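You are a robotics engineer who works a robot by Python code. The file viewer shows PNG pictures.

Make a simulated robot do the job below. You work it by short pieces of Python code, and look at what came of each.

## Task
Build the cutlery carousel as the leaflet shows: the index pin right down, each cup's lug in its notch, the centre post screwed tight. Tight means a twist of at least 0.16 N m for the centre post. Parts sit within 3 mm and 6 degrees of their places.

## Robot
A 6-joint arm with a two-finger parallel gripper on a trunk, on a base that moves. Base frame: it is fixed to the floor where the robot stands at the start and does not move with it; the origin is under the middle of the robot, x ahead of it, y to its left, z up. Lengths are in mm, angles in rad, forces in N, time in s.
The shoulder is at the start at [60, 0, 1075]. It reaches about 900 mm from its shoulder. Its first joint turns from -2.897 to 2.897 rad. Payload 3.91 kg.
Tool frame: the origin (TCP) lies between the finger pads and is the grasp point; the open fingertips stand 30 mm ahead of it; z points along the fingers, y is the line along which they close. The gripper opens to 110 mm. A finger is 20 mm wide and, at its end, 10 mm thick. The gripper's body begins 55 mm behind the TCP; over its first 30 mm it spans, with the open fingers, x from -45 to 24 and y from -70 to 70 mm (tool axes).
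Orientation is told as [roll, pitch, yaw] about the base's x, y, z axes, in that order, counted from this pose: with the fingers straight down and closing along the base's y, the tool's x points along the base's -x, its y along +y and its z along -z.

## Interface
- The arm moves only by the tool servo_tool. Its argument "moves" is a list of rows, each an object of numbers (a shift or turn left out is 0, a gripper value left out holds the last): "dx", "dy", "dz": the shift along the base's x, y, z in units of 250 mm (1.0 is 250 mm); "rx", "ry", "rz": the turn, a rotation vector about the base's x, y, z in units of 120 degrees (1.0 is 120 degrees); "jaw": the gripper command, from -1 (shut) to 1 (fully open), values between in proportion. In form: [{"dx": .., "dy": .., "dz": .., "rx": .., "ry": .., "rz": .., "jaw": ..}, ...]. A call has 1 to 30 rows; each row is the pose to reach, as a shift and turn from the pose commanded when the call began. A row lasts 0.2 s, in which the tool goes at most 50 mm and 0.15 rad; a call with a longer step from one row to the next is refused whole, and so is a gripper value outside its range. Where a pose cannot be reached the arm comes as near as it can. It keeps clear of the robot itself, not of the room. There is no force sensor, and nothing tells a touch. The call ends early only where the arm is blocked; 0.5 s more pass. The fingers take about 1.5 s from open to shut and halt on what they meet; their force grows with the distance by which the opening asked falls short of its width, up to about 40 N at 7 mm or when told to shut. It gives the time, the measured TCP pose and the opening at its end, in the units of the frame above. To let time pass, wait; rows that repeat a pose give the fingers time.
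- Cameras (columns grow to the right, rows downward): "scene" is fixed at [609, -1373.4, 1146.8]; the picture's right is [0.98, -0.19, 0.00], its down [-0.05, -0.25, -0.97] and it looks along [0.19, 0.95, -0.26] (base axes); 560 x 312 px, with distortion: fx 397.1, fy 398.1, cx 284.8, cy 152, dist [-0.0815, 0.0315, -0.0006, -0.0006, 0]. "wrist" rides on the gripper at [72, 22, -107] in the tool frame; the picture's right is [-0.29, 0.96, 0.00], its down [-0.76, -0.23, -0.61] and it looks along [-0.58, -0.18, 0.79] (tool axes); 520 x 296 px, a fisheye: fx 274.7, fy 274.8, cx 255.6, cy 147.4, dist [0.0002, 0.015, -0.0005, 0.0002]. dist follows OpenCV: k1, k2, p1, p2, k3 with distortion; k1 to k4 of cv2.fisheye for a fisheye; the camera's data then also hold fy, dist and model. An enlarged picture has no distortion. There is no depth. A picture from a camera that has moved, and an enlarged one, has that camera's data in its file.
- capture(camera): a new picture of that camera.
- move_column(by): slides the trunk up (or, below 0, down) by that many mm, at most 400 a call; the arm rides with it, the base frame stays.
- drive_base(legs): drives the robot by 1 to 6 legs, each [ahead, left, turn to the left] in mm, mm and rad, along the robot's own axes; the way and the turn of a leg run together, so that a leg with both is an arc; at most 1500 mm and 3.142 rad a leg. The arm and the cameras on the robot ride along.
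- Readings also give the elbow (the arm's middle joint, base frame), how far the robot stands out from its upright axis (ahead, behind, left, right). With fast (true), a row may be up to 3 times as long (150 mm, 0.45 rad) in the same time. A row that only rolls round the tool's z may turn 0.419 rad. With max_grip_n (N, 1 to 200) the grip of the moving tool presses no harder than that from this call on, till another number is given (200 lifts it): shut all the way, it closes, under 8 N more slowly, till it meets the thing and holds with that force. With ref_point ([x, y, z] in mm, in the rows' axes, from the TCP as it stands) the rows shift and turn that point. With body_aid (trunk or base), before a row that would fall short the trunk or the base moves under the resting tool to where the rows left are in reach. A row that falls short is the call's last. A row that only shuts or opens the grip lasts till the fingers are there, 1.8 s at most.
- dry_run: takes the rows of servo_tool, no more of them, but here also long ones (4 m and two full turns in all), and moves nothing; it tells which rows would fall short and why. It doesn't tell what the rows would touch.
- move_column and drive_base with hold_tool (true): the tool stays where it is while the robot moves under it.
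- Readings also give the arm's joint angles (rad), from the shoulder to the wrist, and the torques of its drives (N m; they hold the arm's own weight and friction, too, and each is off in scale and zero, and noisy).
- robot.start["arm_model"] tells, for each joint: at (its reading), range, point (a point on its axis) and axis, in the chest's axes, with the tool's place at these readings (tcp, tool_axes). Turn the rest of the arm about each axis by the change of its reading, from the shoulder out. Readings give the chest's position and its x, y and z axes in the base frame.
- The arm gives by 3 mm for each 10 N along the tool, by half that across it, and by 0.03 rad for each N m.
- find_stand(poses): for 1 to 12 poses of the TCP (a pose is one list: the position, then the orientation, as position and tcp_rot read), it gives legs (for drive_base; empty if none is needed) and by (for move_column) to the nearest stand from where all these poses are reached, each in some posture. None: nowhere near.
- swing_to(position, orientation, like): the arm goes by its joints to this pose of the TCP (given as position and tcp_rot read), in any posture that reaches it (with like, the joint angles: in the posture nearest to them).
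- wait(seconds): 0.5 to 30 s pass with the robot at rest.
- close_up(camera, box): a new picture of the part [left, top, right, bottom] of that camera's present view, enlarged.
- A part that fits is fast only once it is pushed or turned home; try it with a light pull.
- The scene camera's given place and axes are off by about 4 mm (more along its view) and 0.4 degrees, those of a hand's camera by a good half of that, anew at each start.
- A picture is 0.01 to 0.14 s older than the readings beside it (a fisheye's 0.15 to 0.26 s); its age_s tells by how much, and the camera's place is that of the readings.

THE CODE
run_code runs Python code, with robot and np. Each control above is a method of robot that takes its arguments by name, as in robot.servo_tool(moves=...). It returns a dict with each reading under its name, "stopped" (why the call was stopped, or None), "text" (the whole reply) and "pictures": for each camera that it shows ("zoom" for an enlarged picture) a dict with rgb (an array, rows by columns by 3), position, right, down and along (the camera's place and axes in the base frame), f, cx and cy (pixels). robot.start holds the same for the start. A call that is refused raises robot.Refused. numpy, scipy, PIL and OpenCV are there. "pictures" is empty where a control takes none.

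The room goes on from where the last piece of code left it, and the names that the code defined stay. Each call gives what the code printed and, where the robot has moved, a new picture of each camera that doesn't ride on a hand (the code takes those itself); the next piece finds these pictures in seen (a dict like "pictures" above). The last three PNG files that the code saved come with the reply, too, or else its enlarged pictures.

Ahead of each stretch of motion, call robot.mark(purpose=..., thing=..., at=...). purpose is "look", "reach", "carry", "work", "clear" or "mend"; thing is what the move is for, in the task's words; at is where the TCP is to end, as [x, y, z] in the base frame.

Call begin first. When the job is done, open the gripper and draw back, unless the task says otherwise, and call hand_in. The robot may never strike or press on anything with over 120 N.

Request:
begin()

```text
The code runs in /workdir/runs/start0.
clock: 0.0
position: [318.9, -314.1, 1039.7]
tcp_rot: [0.0, -0.001, 0.0]
opening: 110.2
joint angles: [0.883, 0.414, 0.0, 1.616, 0.0, 1.112, -0.883]
joint torques: [-0.62, -10.4, 2.19, -8.76, -0.07, 0.05, 0.01]
elbow: [137.1, -92.1, 1421.3]
trunk travel left (down, up): [-515.0, 75.0]
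robot x, y, heading: [-4.1, -1.7, 0.001]
stands out: [374.0, 296.0, 296.0, 384.0]
chest position: [0.6, -0.3, 1075.4]
chest axes: [[1.0, 0.0, -0.0003], [0.0, 1.0, 0.0002], [0.0003, -0.0002, 1.0]]
at 0 s; pictures: scene
```

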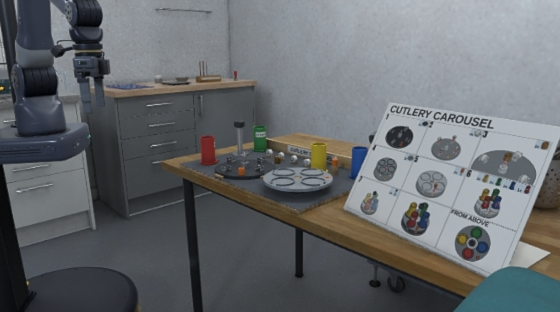

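```python
print({k:v for k,v in robot.start.items() if k not in('pictures',)})
import os
from PIL import Image
def save(p,name,scale=1):
    im=Image.fromarray(p['rgb'] if isinstance(p,dict) else p)
    if scale!=1: im=im.resize((int(im.width*scale),int(im.height*scale)),Image.LANCZOS)
    im.save(name)
r=robot.close_up(camera='scene',box=[340,90,560,290]); z1=r['pictures']['zoom']; print(z1['rgb'].shape,{k:v for k,v in z1.items() if k!='rgb'}); save(z1,'leaf.png')
r=robot.close_up(camera='scene',box=[185,110,375,215]); z2=r['pictures']['zoom']; save(z2,'parts.png')
r=robot.capture(camera='wrist'); w0=r['pictures']['wrist']; save(w0,'w0.png',2);print({k:v for k,v in w0.items() if k!='rgb'})
```

```text
{'stopped': None, 'text': 'clock: 0.0\nposition: [318.9, -314.1, 1039.7]\ntcp_rot: [0.0, -0.001, 0.0]\nopening: 110.2\njoint angles: [0.883, 0.414, 0.0, 1.616, 0.0, 1.112, -0.883]\njoint torques: [-0.62, -10.4, 2.19, -8.76, -0.07, 0.05, 0.01]\nelbow: [137.1, -92.1, 1421.3]\ntrunk travel left (down, up): [-515.0, 75.0]\nrobot x, y, heading: [-4.1, -1.7, 0.001]\nstands out: [374.0, 296.0, 296.0, 384.0]\nchest position: [0.6, -0.3, 1075.4]\nchest axes: [[1.0, 0.0, -0.0003], [0.0, 1.0, 0.0002], [0.0003, -0.0002, 1.0]]', 'clock': 0.0, 'position': [318.9, -314.1, 1039.7], 'tcp_rot': [0.0, -0.001, 0.0], 'opening': 110.2, 'joint angles': [0.883, 0.414, 0.0, 1.616, 0.0, 1.112, -0.883], 'joint torques': [-0.62, -10.4, 2.19, -8.76, -0.07, 0.05, 0.01], 'elbow': [137.1, -92.1, 1421.3], 'trunk travel left (down, up)': [-515.0, 75.0], 'robot x, y, heading': [-4.1, -1.7, 0.001], 'stands out': [374.0, 296.0, 296.0, 384.0], 'chest position': [0.6, -0.3, 1075.4], 'chest axes': [[1.0, 0.0, -0.0003], [0.0, 1.0, 0.0002], [0.0003, -0.0002, 1.0]], 'arm_model': {'at': [0.88226, 0.41312, 0.0, 1.616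, 0.0, 1.11265, -0.88226], 'range': [[-2.86234, 2.86234], [-1.46608, 2.05949], [0.0, 0.0], [0.03491, 2.6529], [-2.86234, 2.86234], [-2.00713, 2.00713], [-3.00197, 3.00197]], 'point': [[59.8, 0.2, -165.5], [59.7, 0.3, 0.2], [87.5, -33.6, 100.2], [135.0, -91.3, 345.6], [187.9, -155.5, 271.2], [318.1, -313.8, 170.2], [318.1, -313.8, 100.2]], 'axis': [[0.0003, -0.0002, -1.0], [0.7722, 0.6354, 0.0001], [0.0, 0.0, 0.0], [0.7722, 0.6354, 0.0001], [0.5699, -0.6926, -0.4421], [0.7722, 0.6354, 0.0], [0.0002, -0.0002, -1.0]], 'slides': [False, False, False, False, False, False, False], 'tcp': [318.1, -313.8, -34.8], 'tool_axes': [[-1.0, 0.0, -0.0002], [0.0, 1.0, -0.0002], [0.0002, -0.0002, -1.0]]}}
(312, 560, 3) {'position': array([  609. , -1373.4,  1146.8]), 'right': array([ 0.9808, -0.1949,  0.    ]), 'down': array([-0.0502, -0.2529, -0.9662]), 'along': array([ 0.1883,  0.9477, -0.2578]), 'f': 596.0, 'cx': 104.1, 'cy': 96.0, 'age_s': 0.082}
{'position': array([ 247. , -293.4, 1145.7]), 'right': array([ 2.893e-01,  9.573e-01, -3.000e-04]), 'down': array([ 0.7606, -0.2296,  0.6072]), 'along': array([ 0.5812, -0.176 , -0.7945]), 'f': 274.7, 'cx': 255.6, 'cy': 147.4, 'fy': 274.8, 'dist': array([ 0.0002,  0.015 , -0.0005,  0.0002]), 'model': 'fisheye', 'age_s': 0.249}
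at 0 s; pictures: leaf.png, parts.png, w0.png
```

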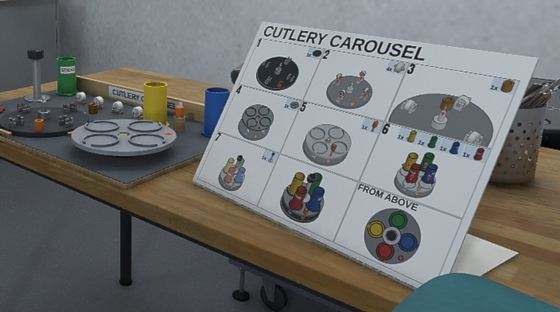

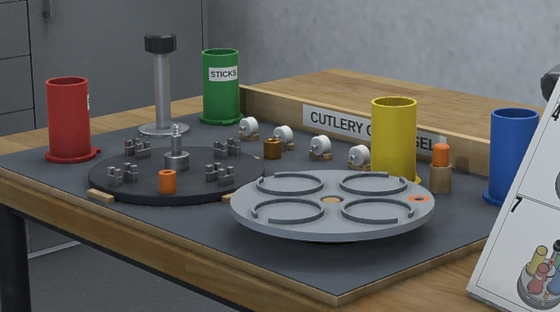

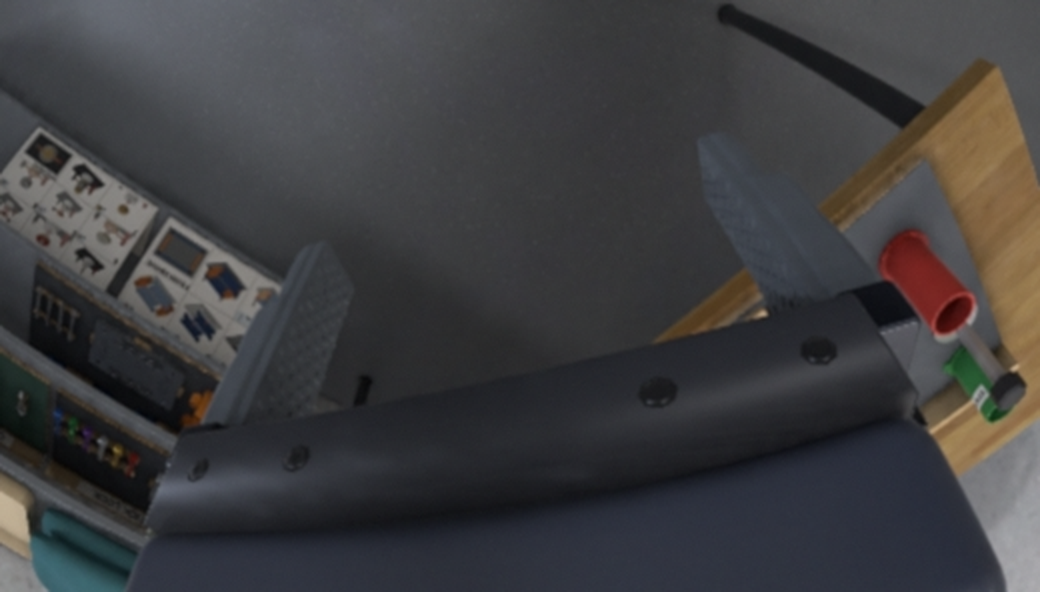

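```python
def zoom(box,cam='scene'):
    return robot.close_up(camera=cam,box=box)['pictures']['zoom']
def stack(boxes,name,scale=2,cam='scene'):
    ims=[zoom(b,cam)['rgb'] for b in boxes]
    save(np.vstack(ims),name,scale)
stack([[375,112,468,164],[450,126,543,178]],'a.png')
stack([[360,145,453,197],[445,170,538,222]],'b.png')
stack([[350,185,443,237],[425,212,518,264]],'c.png')
```

```text
at 0 s; pictures: a.png, b.png, c.png
```

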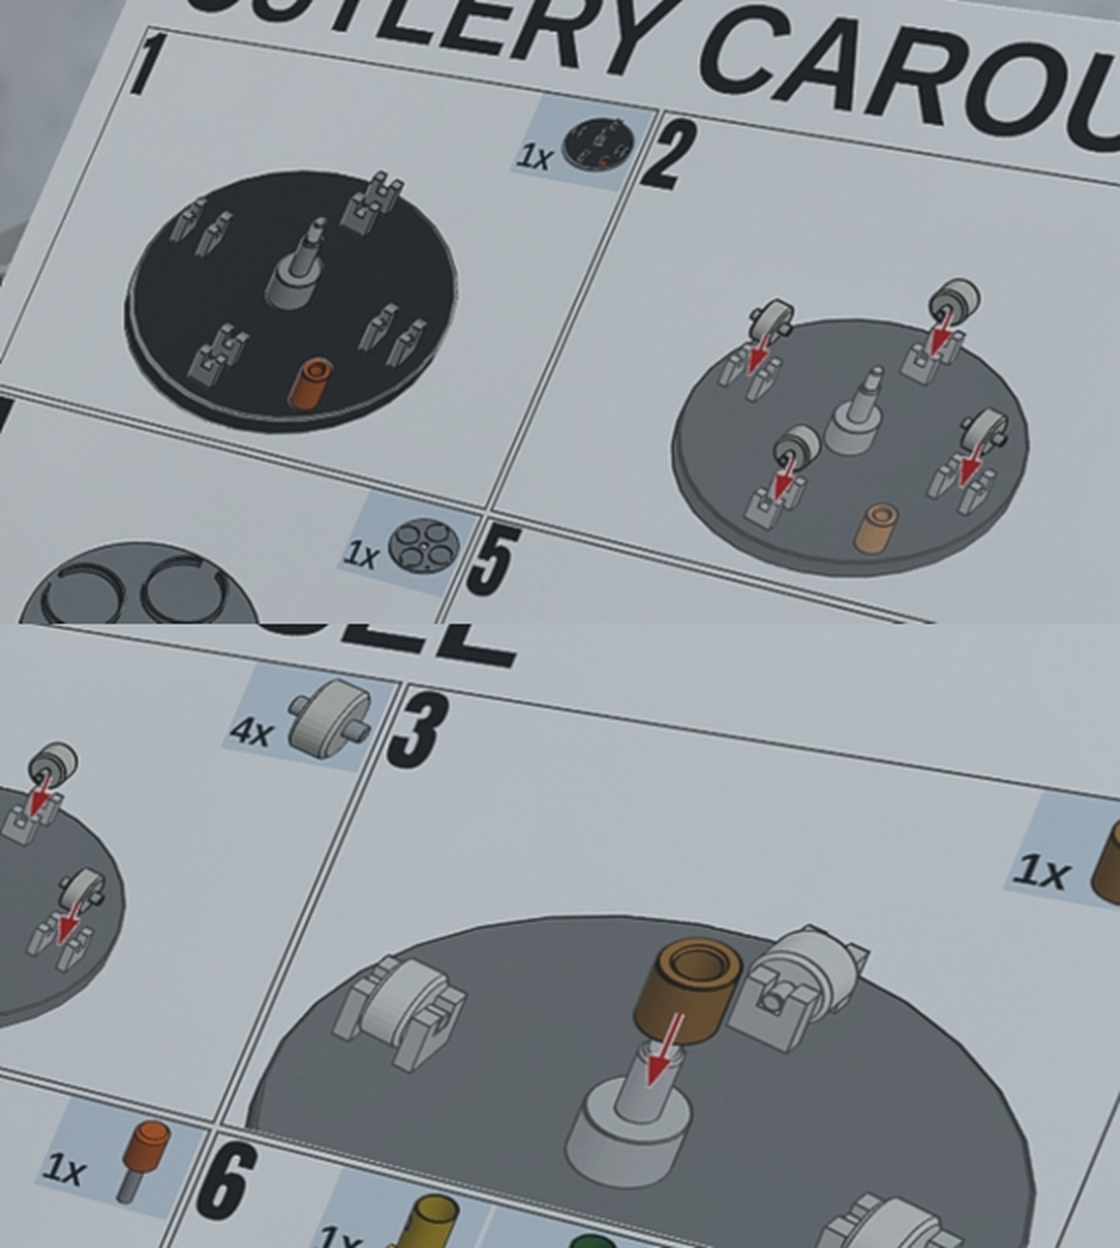

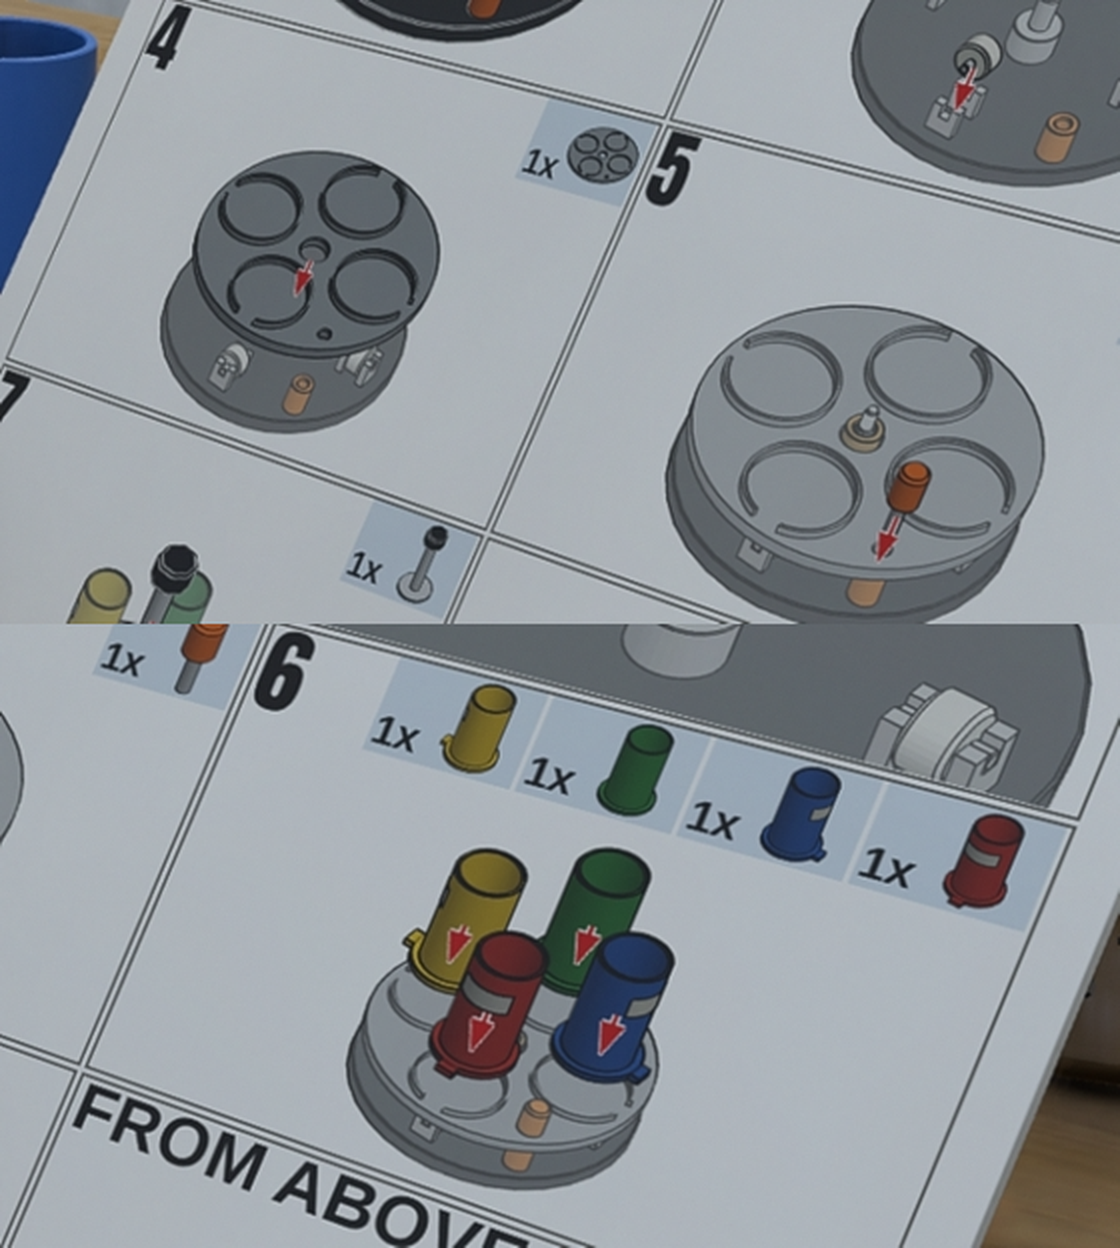

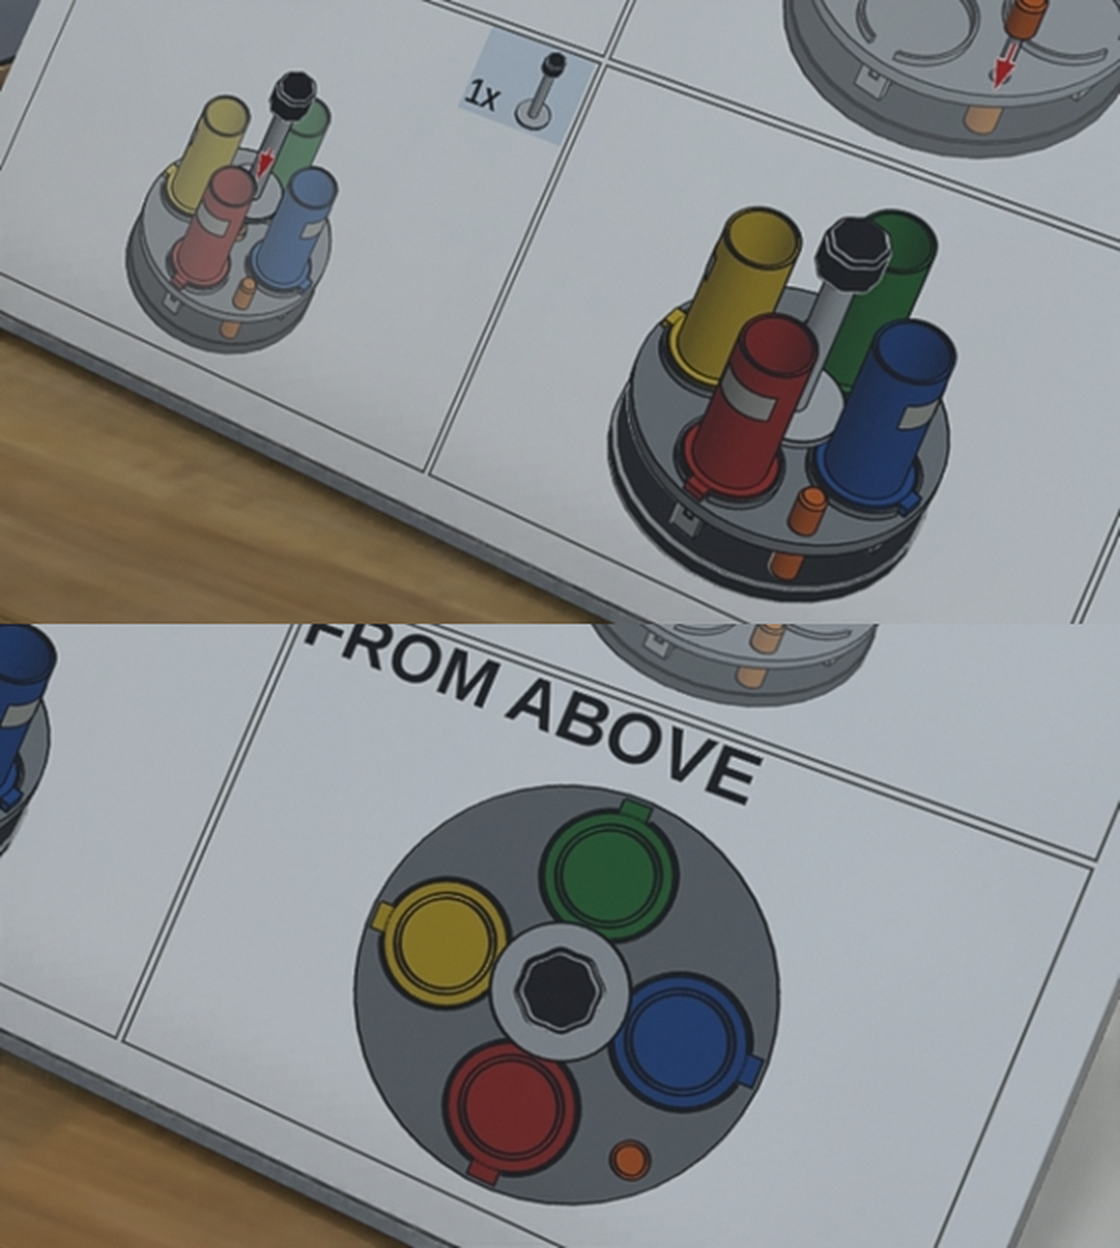

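```python
stack([[195,115,288,167],[200,140,293,192]],'a.png')
stack([[255,130,348,182],[255,150,348,202]],'b.png')
stack([[300,135,393,187],[255,142,315,175]],'c.png')
```

```text
at 0 s; pictures: a.png, b.png, c.png
```

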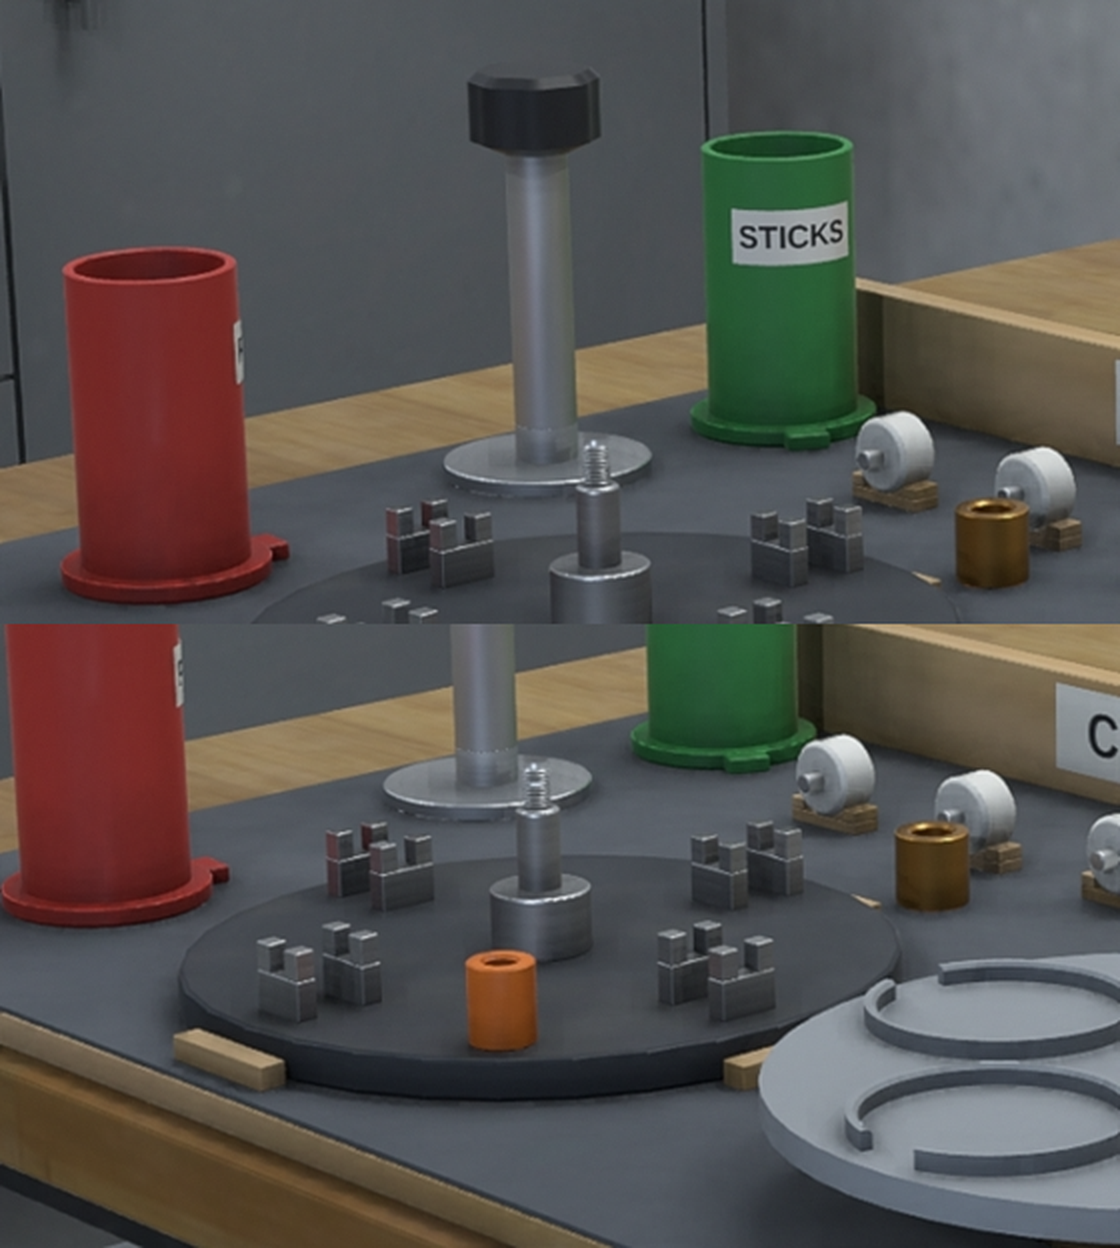

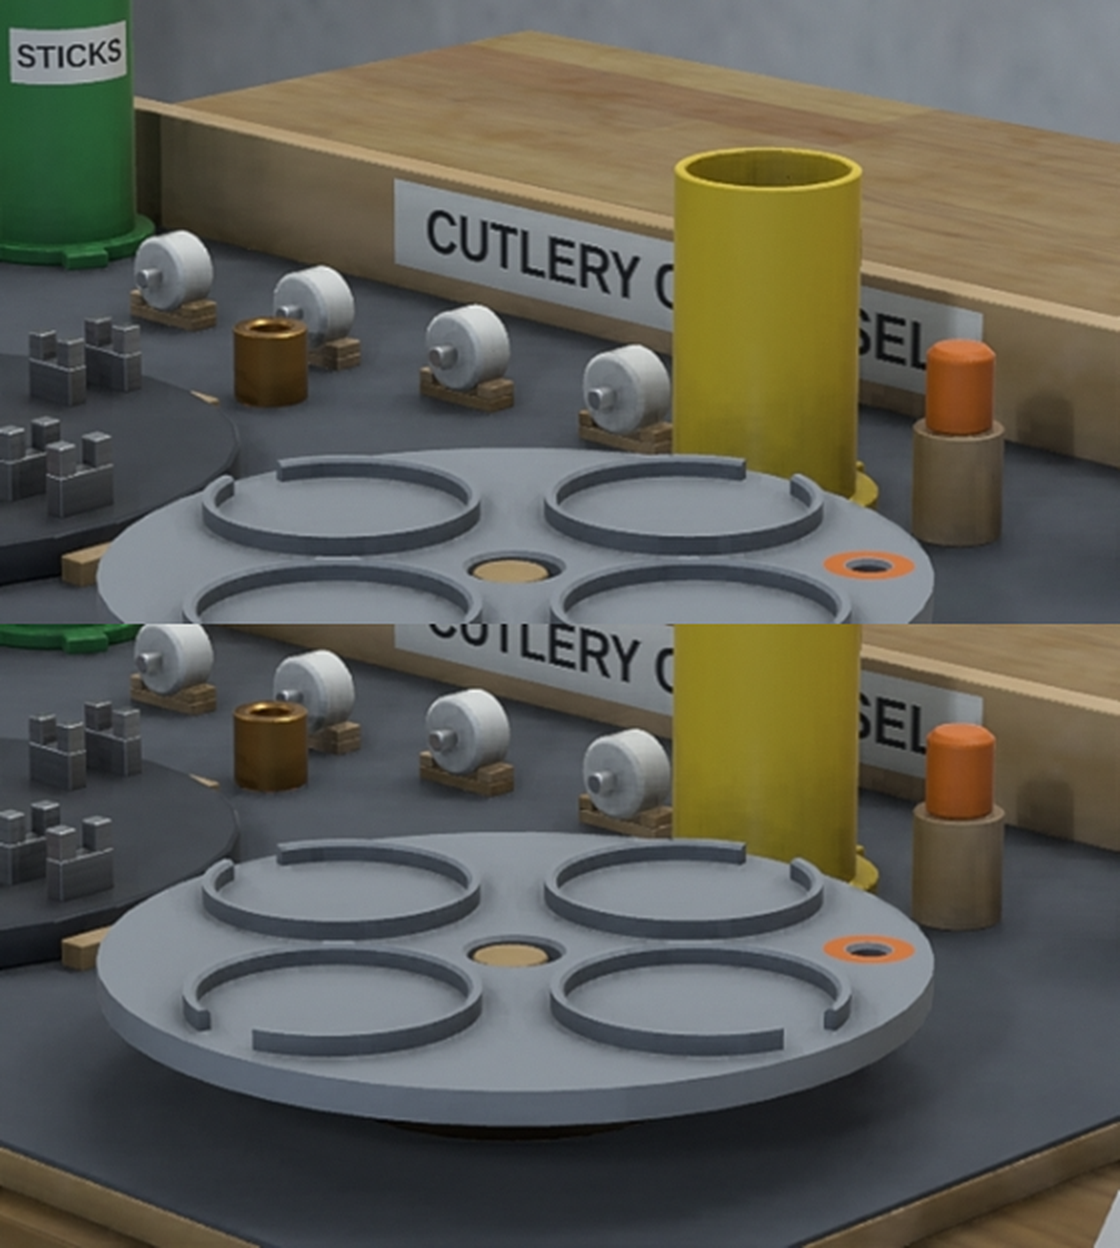

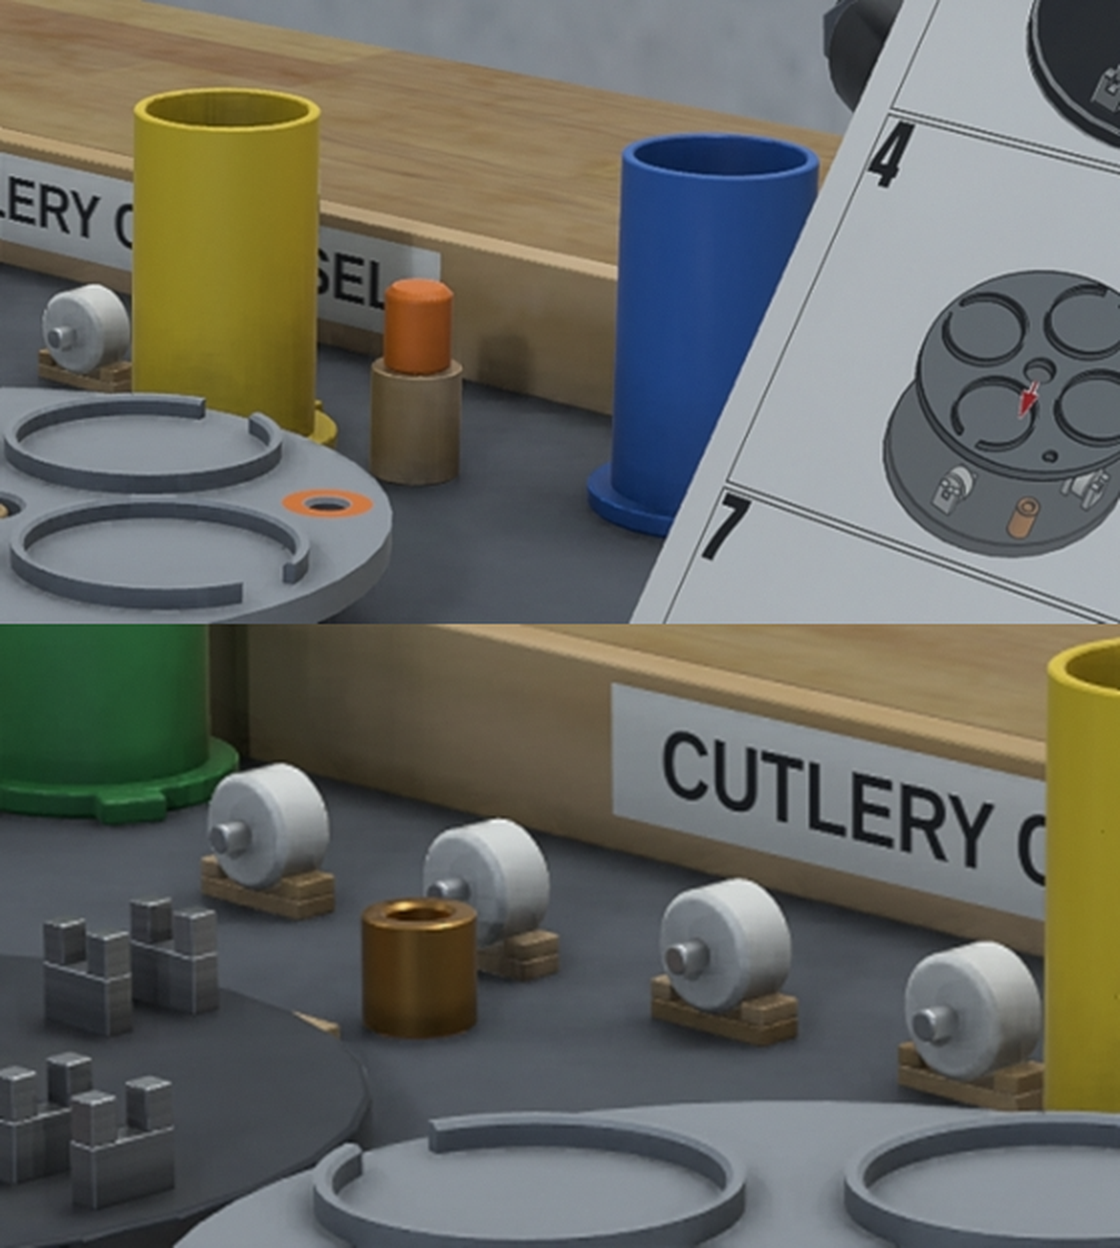

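```python
import cv2
from scipy.spatial.transform import Rotation as Rot
from PIL import ImageDraw
np.set_printoptions(precision=2,suppress=True,linewidth=150)
def axes(p): return np.array([p['right'],p['down'],p['along']],float)
def ray(p,u,v):
    if 'dist' in p and p.get('dist') is not None:
        K=np.array([[p['f'],0,p['cx']],[0,p['fy'],p['cy']],[0,0,1.]])
        pt=np.array([[[u,v]]],float)
        if p.get('model')=='fisheye': xy=cv2.fisheye.undistortPoints(pt,K,np.array(p['dist'],float))[0,0]
        else: xy=cv2.undistortPoints(pt,K,np.array(p['dist'],float))[0,0]
    else: xy=[(u-p['cx'])/p['f'],(v-p['cy'])/p['f']]
    d=np.array([xy[0],xy[1],1.])@axes(p); return np.array(p['position'],float),d/np.linalg.norm(d)
def proj(p,P):
    P=np.atleast_2d(np.array(P,float)); c=(P-p['position'])@axes(p).T
    if 'dist' in p and p.get('dist') is not None:
        K=np.array([[p['f'],0,p['cx']],[0,p['fy'],p['cy']],[0,0,1.]])
        if p.get('model')=='fisheye': uv=cv2.fisheye.projectPoints(c[None],np.zeros(3),np.zeros(3),K,np.array(p['dist'],float))[0][0]
        else: uv=cv2.projectPoints(c,np.zeros(3),np.zeros(3),K,np.array(p['dist'],float))[0][:,0]
    else: uv=np.c_[p['f']*c[:,0]/c[:,2]+p['cx'],p['f']*c[:,1]/c[:,2]+p['cy']]
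    return uv
def onz(p,u,v,z):
    o,d=ray(p,u,v); return o+d*(z-o[2])/d[2]
def tri(rays):
    A=np.zeros((3,3));b=np.zeros(3)
    for o,d in rays:
        M=np.eye(3)-np.outer(d,d);A+=M;b+=M@o
    P=np.linalg.solve(A,b)
    return P,[round(float(np.linalg.norm(np.cross(P-o,d))),1) for o,d in rays]
zw=zoom([425,105,520,215],'wrist'); print(zw['rgb'].shape,{k:v for k,v in zw.items() if k!='rgb'}); save(zw,'zw.png',2)
sA=zoom([195,115,288,167]); print({k:v for k,v in sA.items() if k!='rgb'})
```

```text
(520, 520, 3) {'position': array([ 247. , -293.4, 1145.7]), 'right': array([ 0.29,  0.96, -0.  ]), 'down': array([ 0.76, -0.23,  0.61]), 'along': array([ 0.58, -0.18, -0.79]), 'f': 705.5, 'cx': -499.2, 'cy': 209.8, 'age_s': 0.249}
{'position': array([  609. , -1373.4,  1146.8]), 'right': array([ 0.98, -0.19,  0.  ]), 'down': array([-0.05, -0.25, -0.97]), 'along': array([ 0.19,  0.95, -0.26]), 'f': 2376.1, 'cx': 540.1, 'cy': 221.9, 'age_s': 0.082}
at 0 s; pictures: zw.png
```

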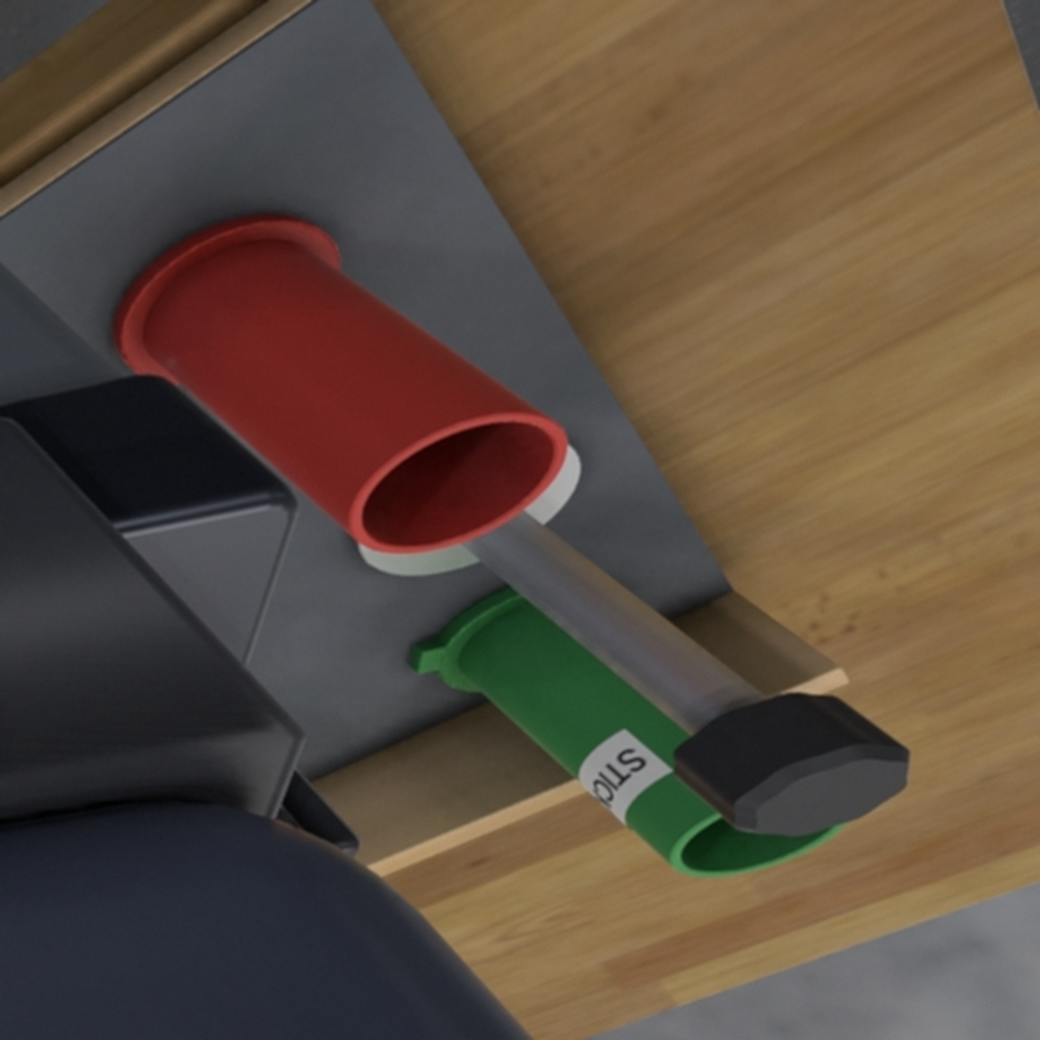

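```python
def R2(p,u,v,s=2): return ray(p,(u+.5)/s-.5,(v+.5)/s-.5)
print(tri([R2(sA,150,265),R2(zw,459,483)]))
print(tri([R2(sA,533,70),R2(zw,827,797)]))
print(tri([R2(sA,777,145),R2(zw,760,838)]))
print('green lug',tri([R2(sA,808,437),R2(zw,421,660)]))
print('redbase',tri([R2(sA,165,566),R2(zw,228,302)]))
```

```text
(array([607.95,  24.31, 838.61]), [3.0, 3.0])
(array([730.67, 125.32, 876.22]), [4.8, 4.8])
(array([814.37, 168.75, 840.69]), [5.4, 5.4])
green lug (array([818.06, 133.57, 747.26]), [3.4, 3.4])
redbase (array([607.75,  24.1 , 745.39]), [2.5, 2.5])
at 0 s; pictures: none, as the robot has not moved
```

```python
sB=zoom([200,140,293,192]); sC=zoom([255,130,348,182]); sD=zoom([255,150,348,202]); sE=zoom([300,135,393,187]); sF=zoom([255,142,315,175])
def Z2(p,u,v,z,s=2): return onz(p,(u+.5)/s-.5,(v+.5)/s-.5,z)
z0=742
def height(p,u,v,P,s=2):
    o,d=ray(p,(u+.5)/s-.5,(v+.5)/s-.5); t=np.dot(P[:2]-o[:2],d[:2])/np.dot(d[:2],d[:2]); return o[2]+t*d[2]
def mmpp(p,P,s=2): return np.dot(P-p['position'],p['along'])/p['f']/s
o=624
base=Z2(sB,540,975-o,z0+12); print('base',base,'dia',722*mmpp(sB,base))
for n,v in [('hub top',888),('shaft top',810),('stud top',765)]: print(n,height(sB,540,v-o,base))
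print('hub dia',100*mmpp(sB,base),'shaft',44*mmpp(sB,base),'stud',24*mmpp(sB,base))
print('base thick',(1097-1060)*mmpp(sB,base))
sock=Z2(sB,502,1038-o,z0+12); print('sock',sock,height(sB,502,960-o,sock),70*mmpp(sB,sock))
bush=Z2(sB,932,900-o,z0); print('bush',bush,height(sB,932,830-o,bush),74*mmpp(sB,bush))
for (u,v,vt) in [(172,320,232),(316,358,266),(466,400,305),(626,441,345)]:
    P=Z2(sC,u,v,z0); print('roller',P,height(sC,u,vt,P))
pin=Z2(sC,957,532,z0); print('pin',pin,height(sC,957,428,pin),height(sC,957,345,pin),68*mmpp(sC,pin),90*mmpp(sC,pin))
for zz in (765,775,785):
    pl=Z2(sD,515,953-o,zz); print('platter',pl,838*mmpp(sD,pl), Z2(sD,868,949-o,zz), 'hole',98*mmpp(sD,pl),'thick',32*mmpp(sD,pl))
yel=Z2(sE,227,108,838); print('yellow',yel,186*mmpp(sE,yel))
blu=Z2(sE,720,155,838); print('blue',blu)
post=Z2(sA,548,470,z0); print('post',post,208*mmpp(sA,post),133*mmpp(sA,post),62*mmpp(sA,post))
print('mat corners',Z2(sD,385,1290-o,z0))
sc=robot.capture(camera='scene')['pictures']['scene']
print({k:v for k,v in sc.items() if k!='rgb'})
for n,(u,v,z) in dict(matfront=(298,212,742),matleft=(181,164,742),tableL=(163,159,736),leafL=(345,207,736),leafR=(490,276,736),far=(297,133,736)).items(): print(n,onz(sc,u,v,z))
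```

```text
base [ 722.75 -120.95  754.  ] dia 198.97201274026688
hub top 778.9623114813833
shaft top 801.1368931787533
stud top 813.8425936057567
hub dia 27.558450518042505 shaft 12.125718227938702 stud 6.614028124330201
base thick 10.196626691675727
sock [ 707.4  -174.49  754.  ] 775.5471480913907 18.500849980810653
bush [848.66 -30.74 742.  ] 763.7523574792001 22.14188917847566
roller [833.28  59.02 742.  ] 770.7223527774038
roller [869.82   7.54 742.  ] 771.2499527295088
roller [905.24 -45.58 742.  ] 771.3647973466011
roller [941.69 -95.24 742.  ] 770.8922090266175
pin [1009.2  -194.71  742.  ] 771.5557384339138 794.8995754479151 18.52440586711546 24.517596000593986
platter [ 868.36 -268.53  765.  ] 210.25745804277662 [ 956.16 -282.77  765.  ] hole 24.588581012162418 thick 8.028924412134668
platter [ 861.57 -297.47  775.  ] 204.75045285569502 [ 947.06 -311.33  775.  ] hole 23.944563699114692 thick 7.8186330446088785
platter [ 854.77 -326.4   785.  ] 199.24344766861338 [ 937.97 -339.9   785.  ] hole 23.30054638606696 thick 7.6083416770830885
yellow [ 963.72 -159.86  838.  ] 50.91079566295738
blue [1076.59 -235.22  838.  ]
post [729.17 116.64 742.  ] 67.36521916293819 43.07487571476336 20.08001725049119
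mat corners [ 803.87 -421.56  742.  ]
{'position': array([  609. , -1373.4,  1146.8]), 'right': array([ 0.98, -0.19,  0.  ]), 'down': array([-0.05, -0.25, -0.97]), 'along': array([ 0.19,  0.95, -0.26]), 'f': 397.1, 'cx': 284.8, 'cy': 152.0, 'fy': 398.1, 'dist': array([-0.08,  0.03, -0.  , -0.  ,  0.  ]), 'model': 'radial', 'age_s': 0.082}
matfront [ 822.96 -468.05  742.  ]
matleft [509.02  24.11 742.  ]
tableL [436.38 125.68 736.  ]
leafL [ 955.63 -447.65  736.  ]
leafR [1111.11 -821.17  736.  ]
far [1037.58  477.6   736.  ]
at 0 s; pictures: 021_zoom.png, 022_zoom.png, 023_zoom.png
```

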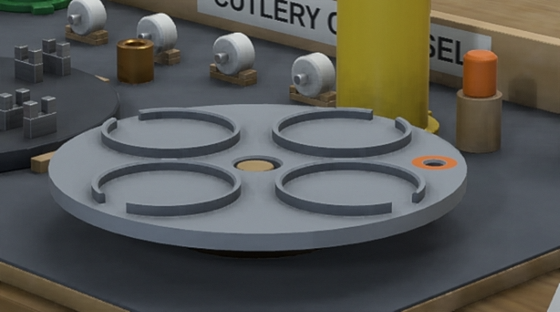

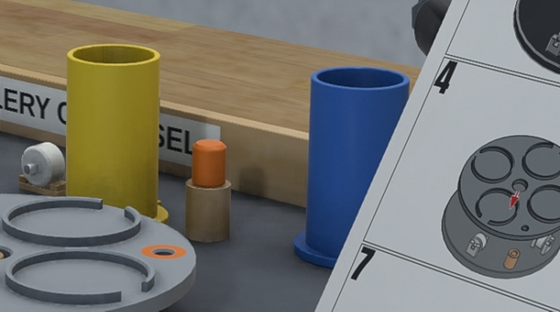

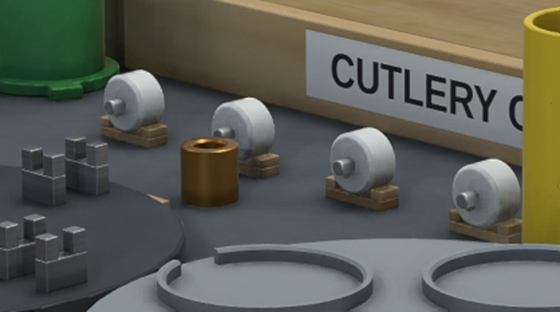

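```python
for (u,v) in [(40,128),(160,205),(280,280),(0,90),(220,400),(365,380),(725,12),(985,62),(660,340),(60,520),(0,480)]:
    o_,d_=R2(w0,u,v); print((u,v),d_,[ (z,onz(w0,u/2,v/2,z)[:2].round()) for z in (0,400,740)])
a=zoom([0,30,200,296],'wrist'); save(a,'a.png',2)
b=zoom([60,40,130,120]); save(b,'b.png',2)
c=zoom([330,50,450,170],'wrist'); save(c,'c.png',2)
```

```text
(40, 128) [-0.05 -0.76 -0.65] [(0, array([  156., -1623.])), (400, array([  188., -1159.])), (740, array([ 215., -764.]))]
(160, 205) [ 0.17 -0.67 -0.72] [(0, array([  523., -1361.])), (400, array([ 426., -989.])), (740, array([ 345., -672.]))]
(280, 280) [ 0.39 -0.55 -0.74] [(0, array([  854., -1137.])), (400, array([ 642., -843.])), (740, array([ 462., -592.]))]
(0, 90) [-0.14 -0.77 -0.62] [(0, array([  -11., -1700.])), (400, array([   79., -1209.])), (740, array([ 156., -791.]))]
(220, 400) [ 0.48 -0.67 -0.56] [(0, array([ 1234., -1661.])), (400, array([  890., -1184.])), (740, array([ 597., -778.]))]
(365, 380) [ 0.59 -0.45 -0.66] [(0, array([ 1272., -1075.])), (400, array([ 914., -802.])), (740, array([ 610., -570.]))]
(725, 12) [ 0.2   0.31 -0.93] [(0, array([501.,  97.])), (400, array([413., -39.])), (740, array([ 337., -155.]))]
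(985, 62) [ 0.28  0.68 -0.68] [(0, array([713., 849.])), (400, array([550., 450.])), (740, array([412., 111.]))]
(660, 340) [ 0.7   0.07 -0.71] [(0, array([1366., -184.])), (400, array([ 975., -222.])), (740, array([ 643., -255.]))]
(60, 520) [ 0.42 -0.86 -0.27] [(0, array([ 2004., -3901.])), (400, array([ 1391., -2642.])), (740, array([  869., -1571.]))]
(0, 480) [ 0.31 -0.91 -0.27] [(0, array([ 1566., -4103.])), (400, array([ 1105., -2773.])), (740, array([  714., -1642.]))]
at 0 s; pictures: a.png, b.png, c.png
```

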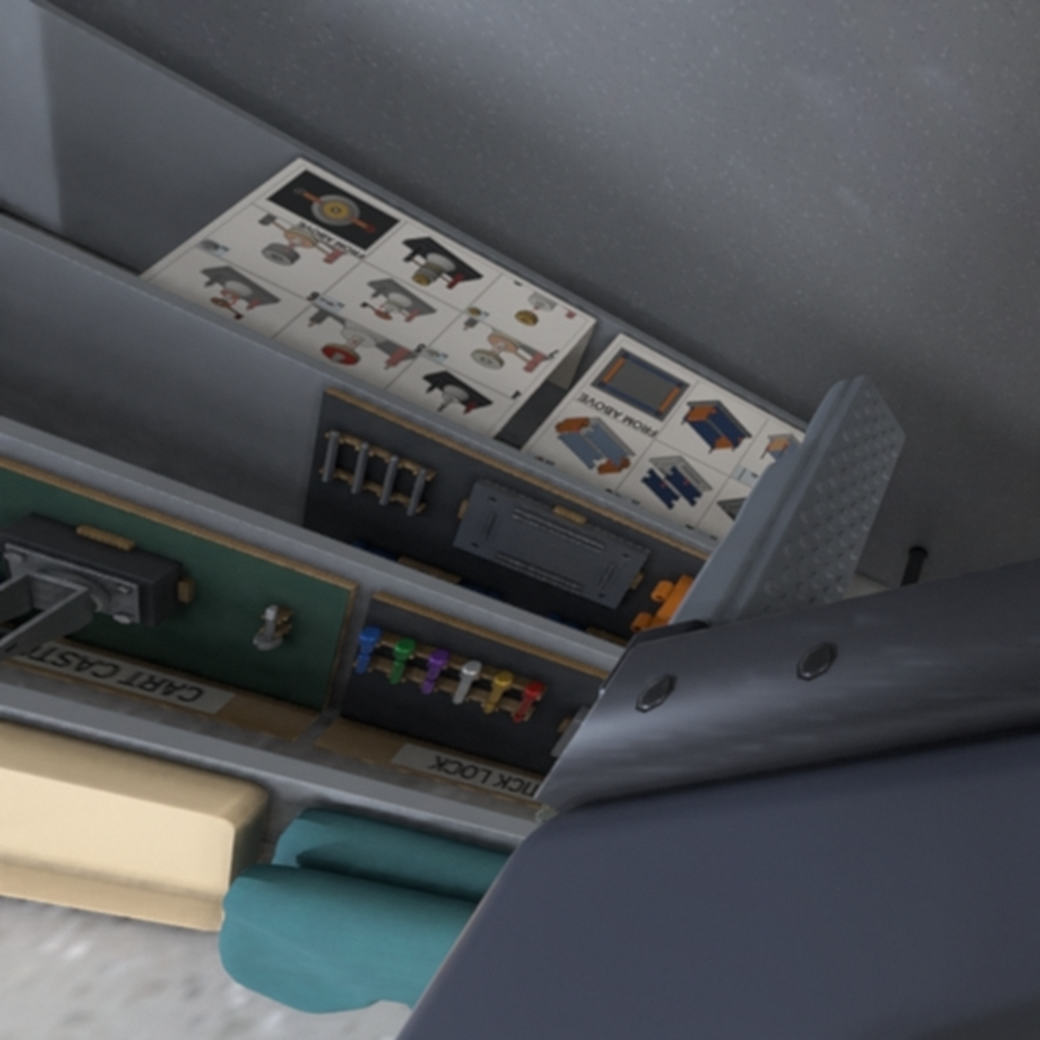

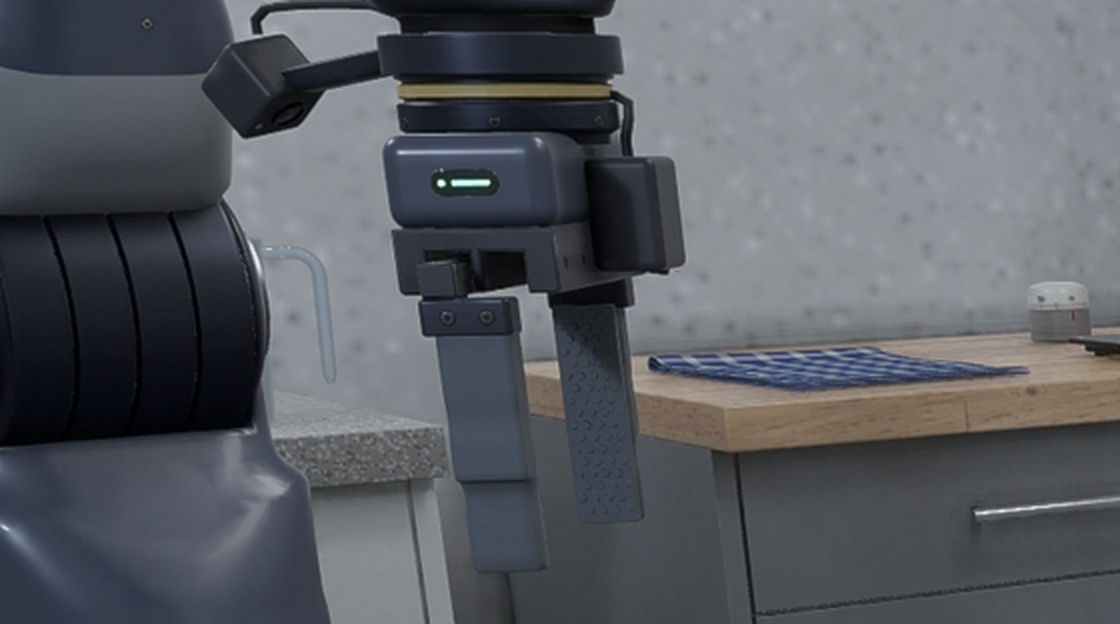

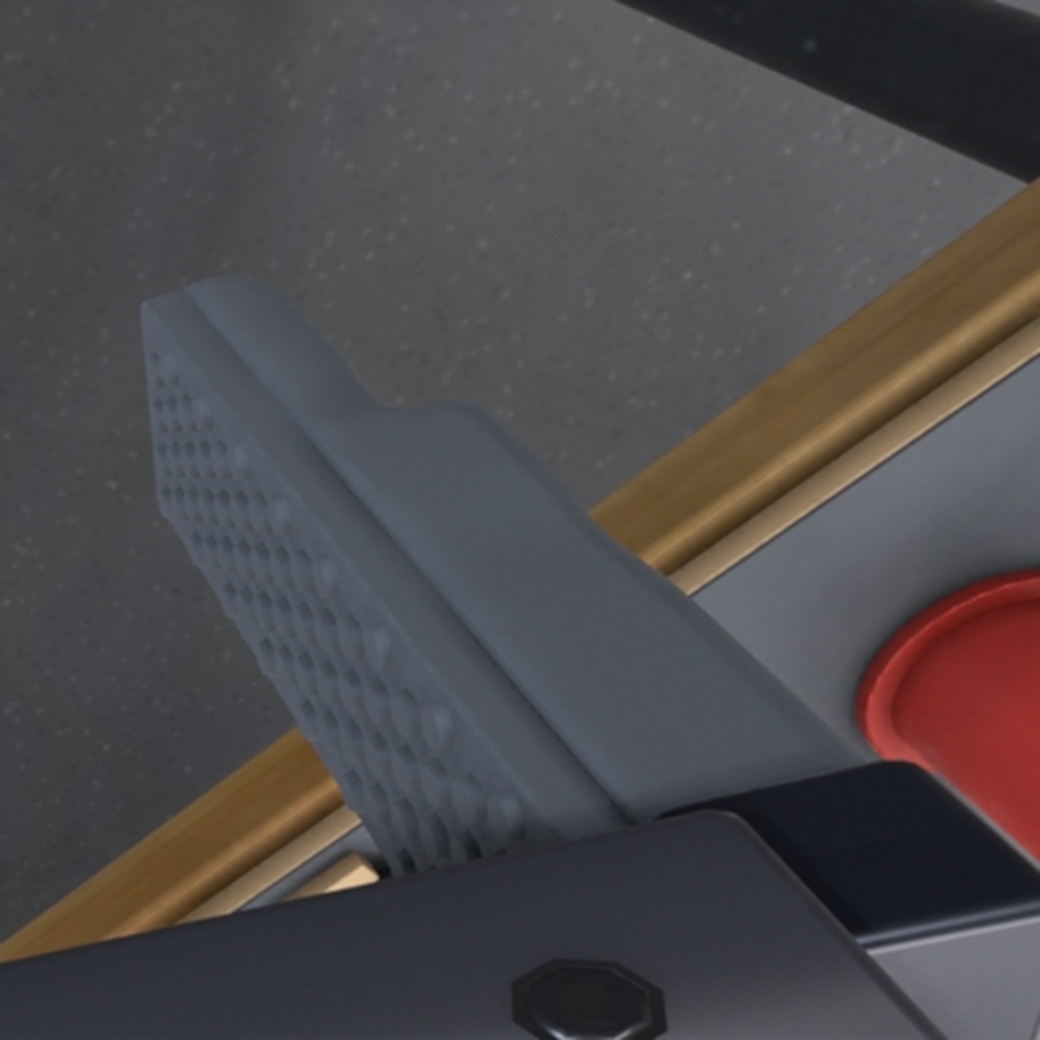

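```python
H=0.615
et=np.array([np.cos(H),np.sin(H),0]); es=np.array([-np.sin(H),np.cos(H),0]); ez=np.array([0,0,1.])
def TS(P): P=np.array(P,float); return np.array([P@et,P@es,P[...,2]]).T
def XY(t,s,z): return t*et+s*es+z*ez
goal=XY(130,-560,0)[:2]
V=np.array([[np.sin(H)/H,-(1-np.cos(H))/H],[(1-np.cos(H))/H,np.sin(H)/H]])
leg=np.linalg.solve(V,goal); print(goal,leg)
endtcp=XY(130+319,-560-314,1040)
robot.mark(purpose='reach',thing='roller',at=[float(x) for x in endtcp])
r=robot.drive_base(legs=[[float(leg[0]),float(leg[1]),H]])
print(r['text'])
last=r
w1=robot.capture(camera='wrist')['pictures']['wrist']; save(w1,'w.png',2); print({k:v for k,v in w1.items() if k!='rgb'})
```

```text
[ 429.28 -382.39] [ 298.08 -502.26]
clock: 3.4
position: [871.2, -456.5, 1039.8]
tcp_rot: [0.0, 0.0, 0.614]
opening: 110.2
joint angles: [0.883, 0.414, 0.0, 1.616, 0.0, 1.114, -0.881]
joint torques: [-0.65, -10.35, 1.63, -8.49, -0.12, 0.03, -0.01]
elbow: [594.5, -379.9, 1420.4]
trunk travel left (down, up): [-515.0, 75.0]
robot x, y, heading: [428.7, -382.5, 0.609]
stands out: [374.0, 296.0, 296.0, 384.0]
chest position: [430.4, -384.5, 1074.0]
chest axes: [[0.8172, 0.5763, -0.0001], [-0.5763, 0.8172, 0.0], [0.0001, 0.0001, 1.0]]
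{'position': array([ 801.4, -480.1, 1146.6]), 'right': array([-0.32,  0.95, -0.  ]), 'down': array([0.75, 0.25, 0.61]), 'along': array([ 0.58,  0.19, -0.79]), 'f': 274.7, 'cx': 255.6, 'cy': 147.4, 'fy': 274.8, 'dist': array([ 0.  ,  0.01, -0.  ,  0.  ]), 'model': 'fisheye', 'age_s': 0.234}
at 3 s; pictures: scene, w.png
```

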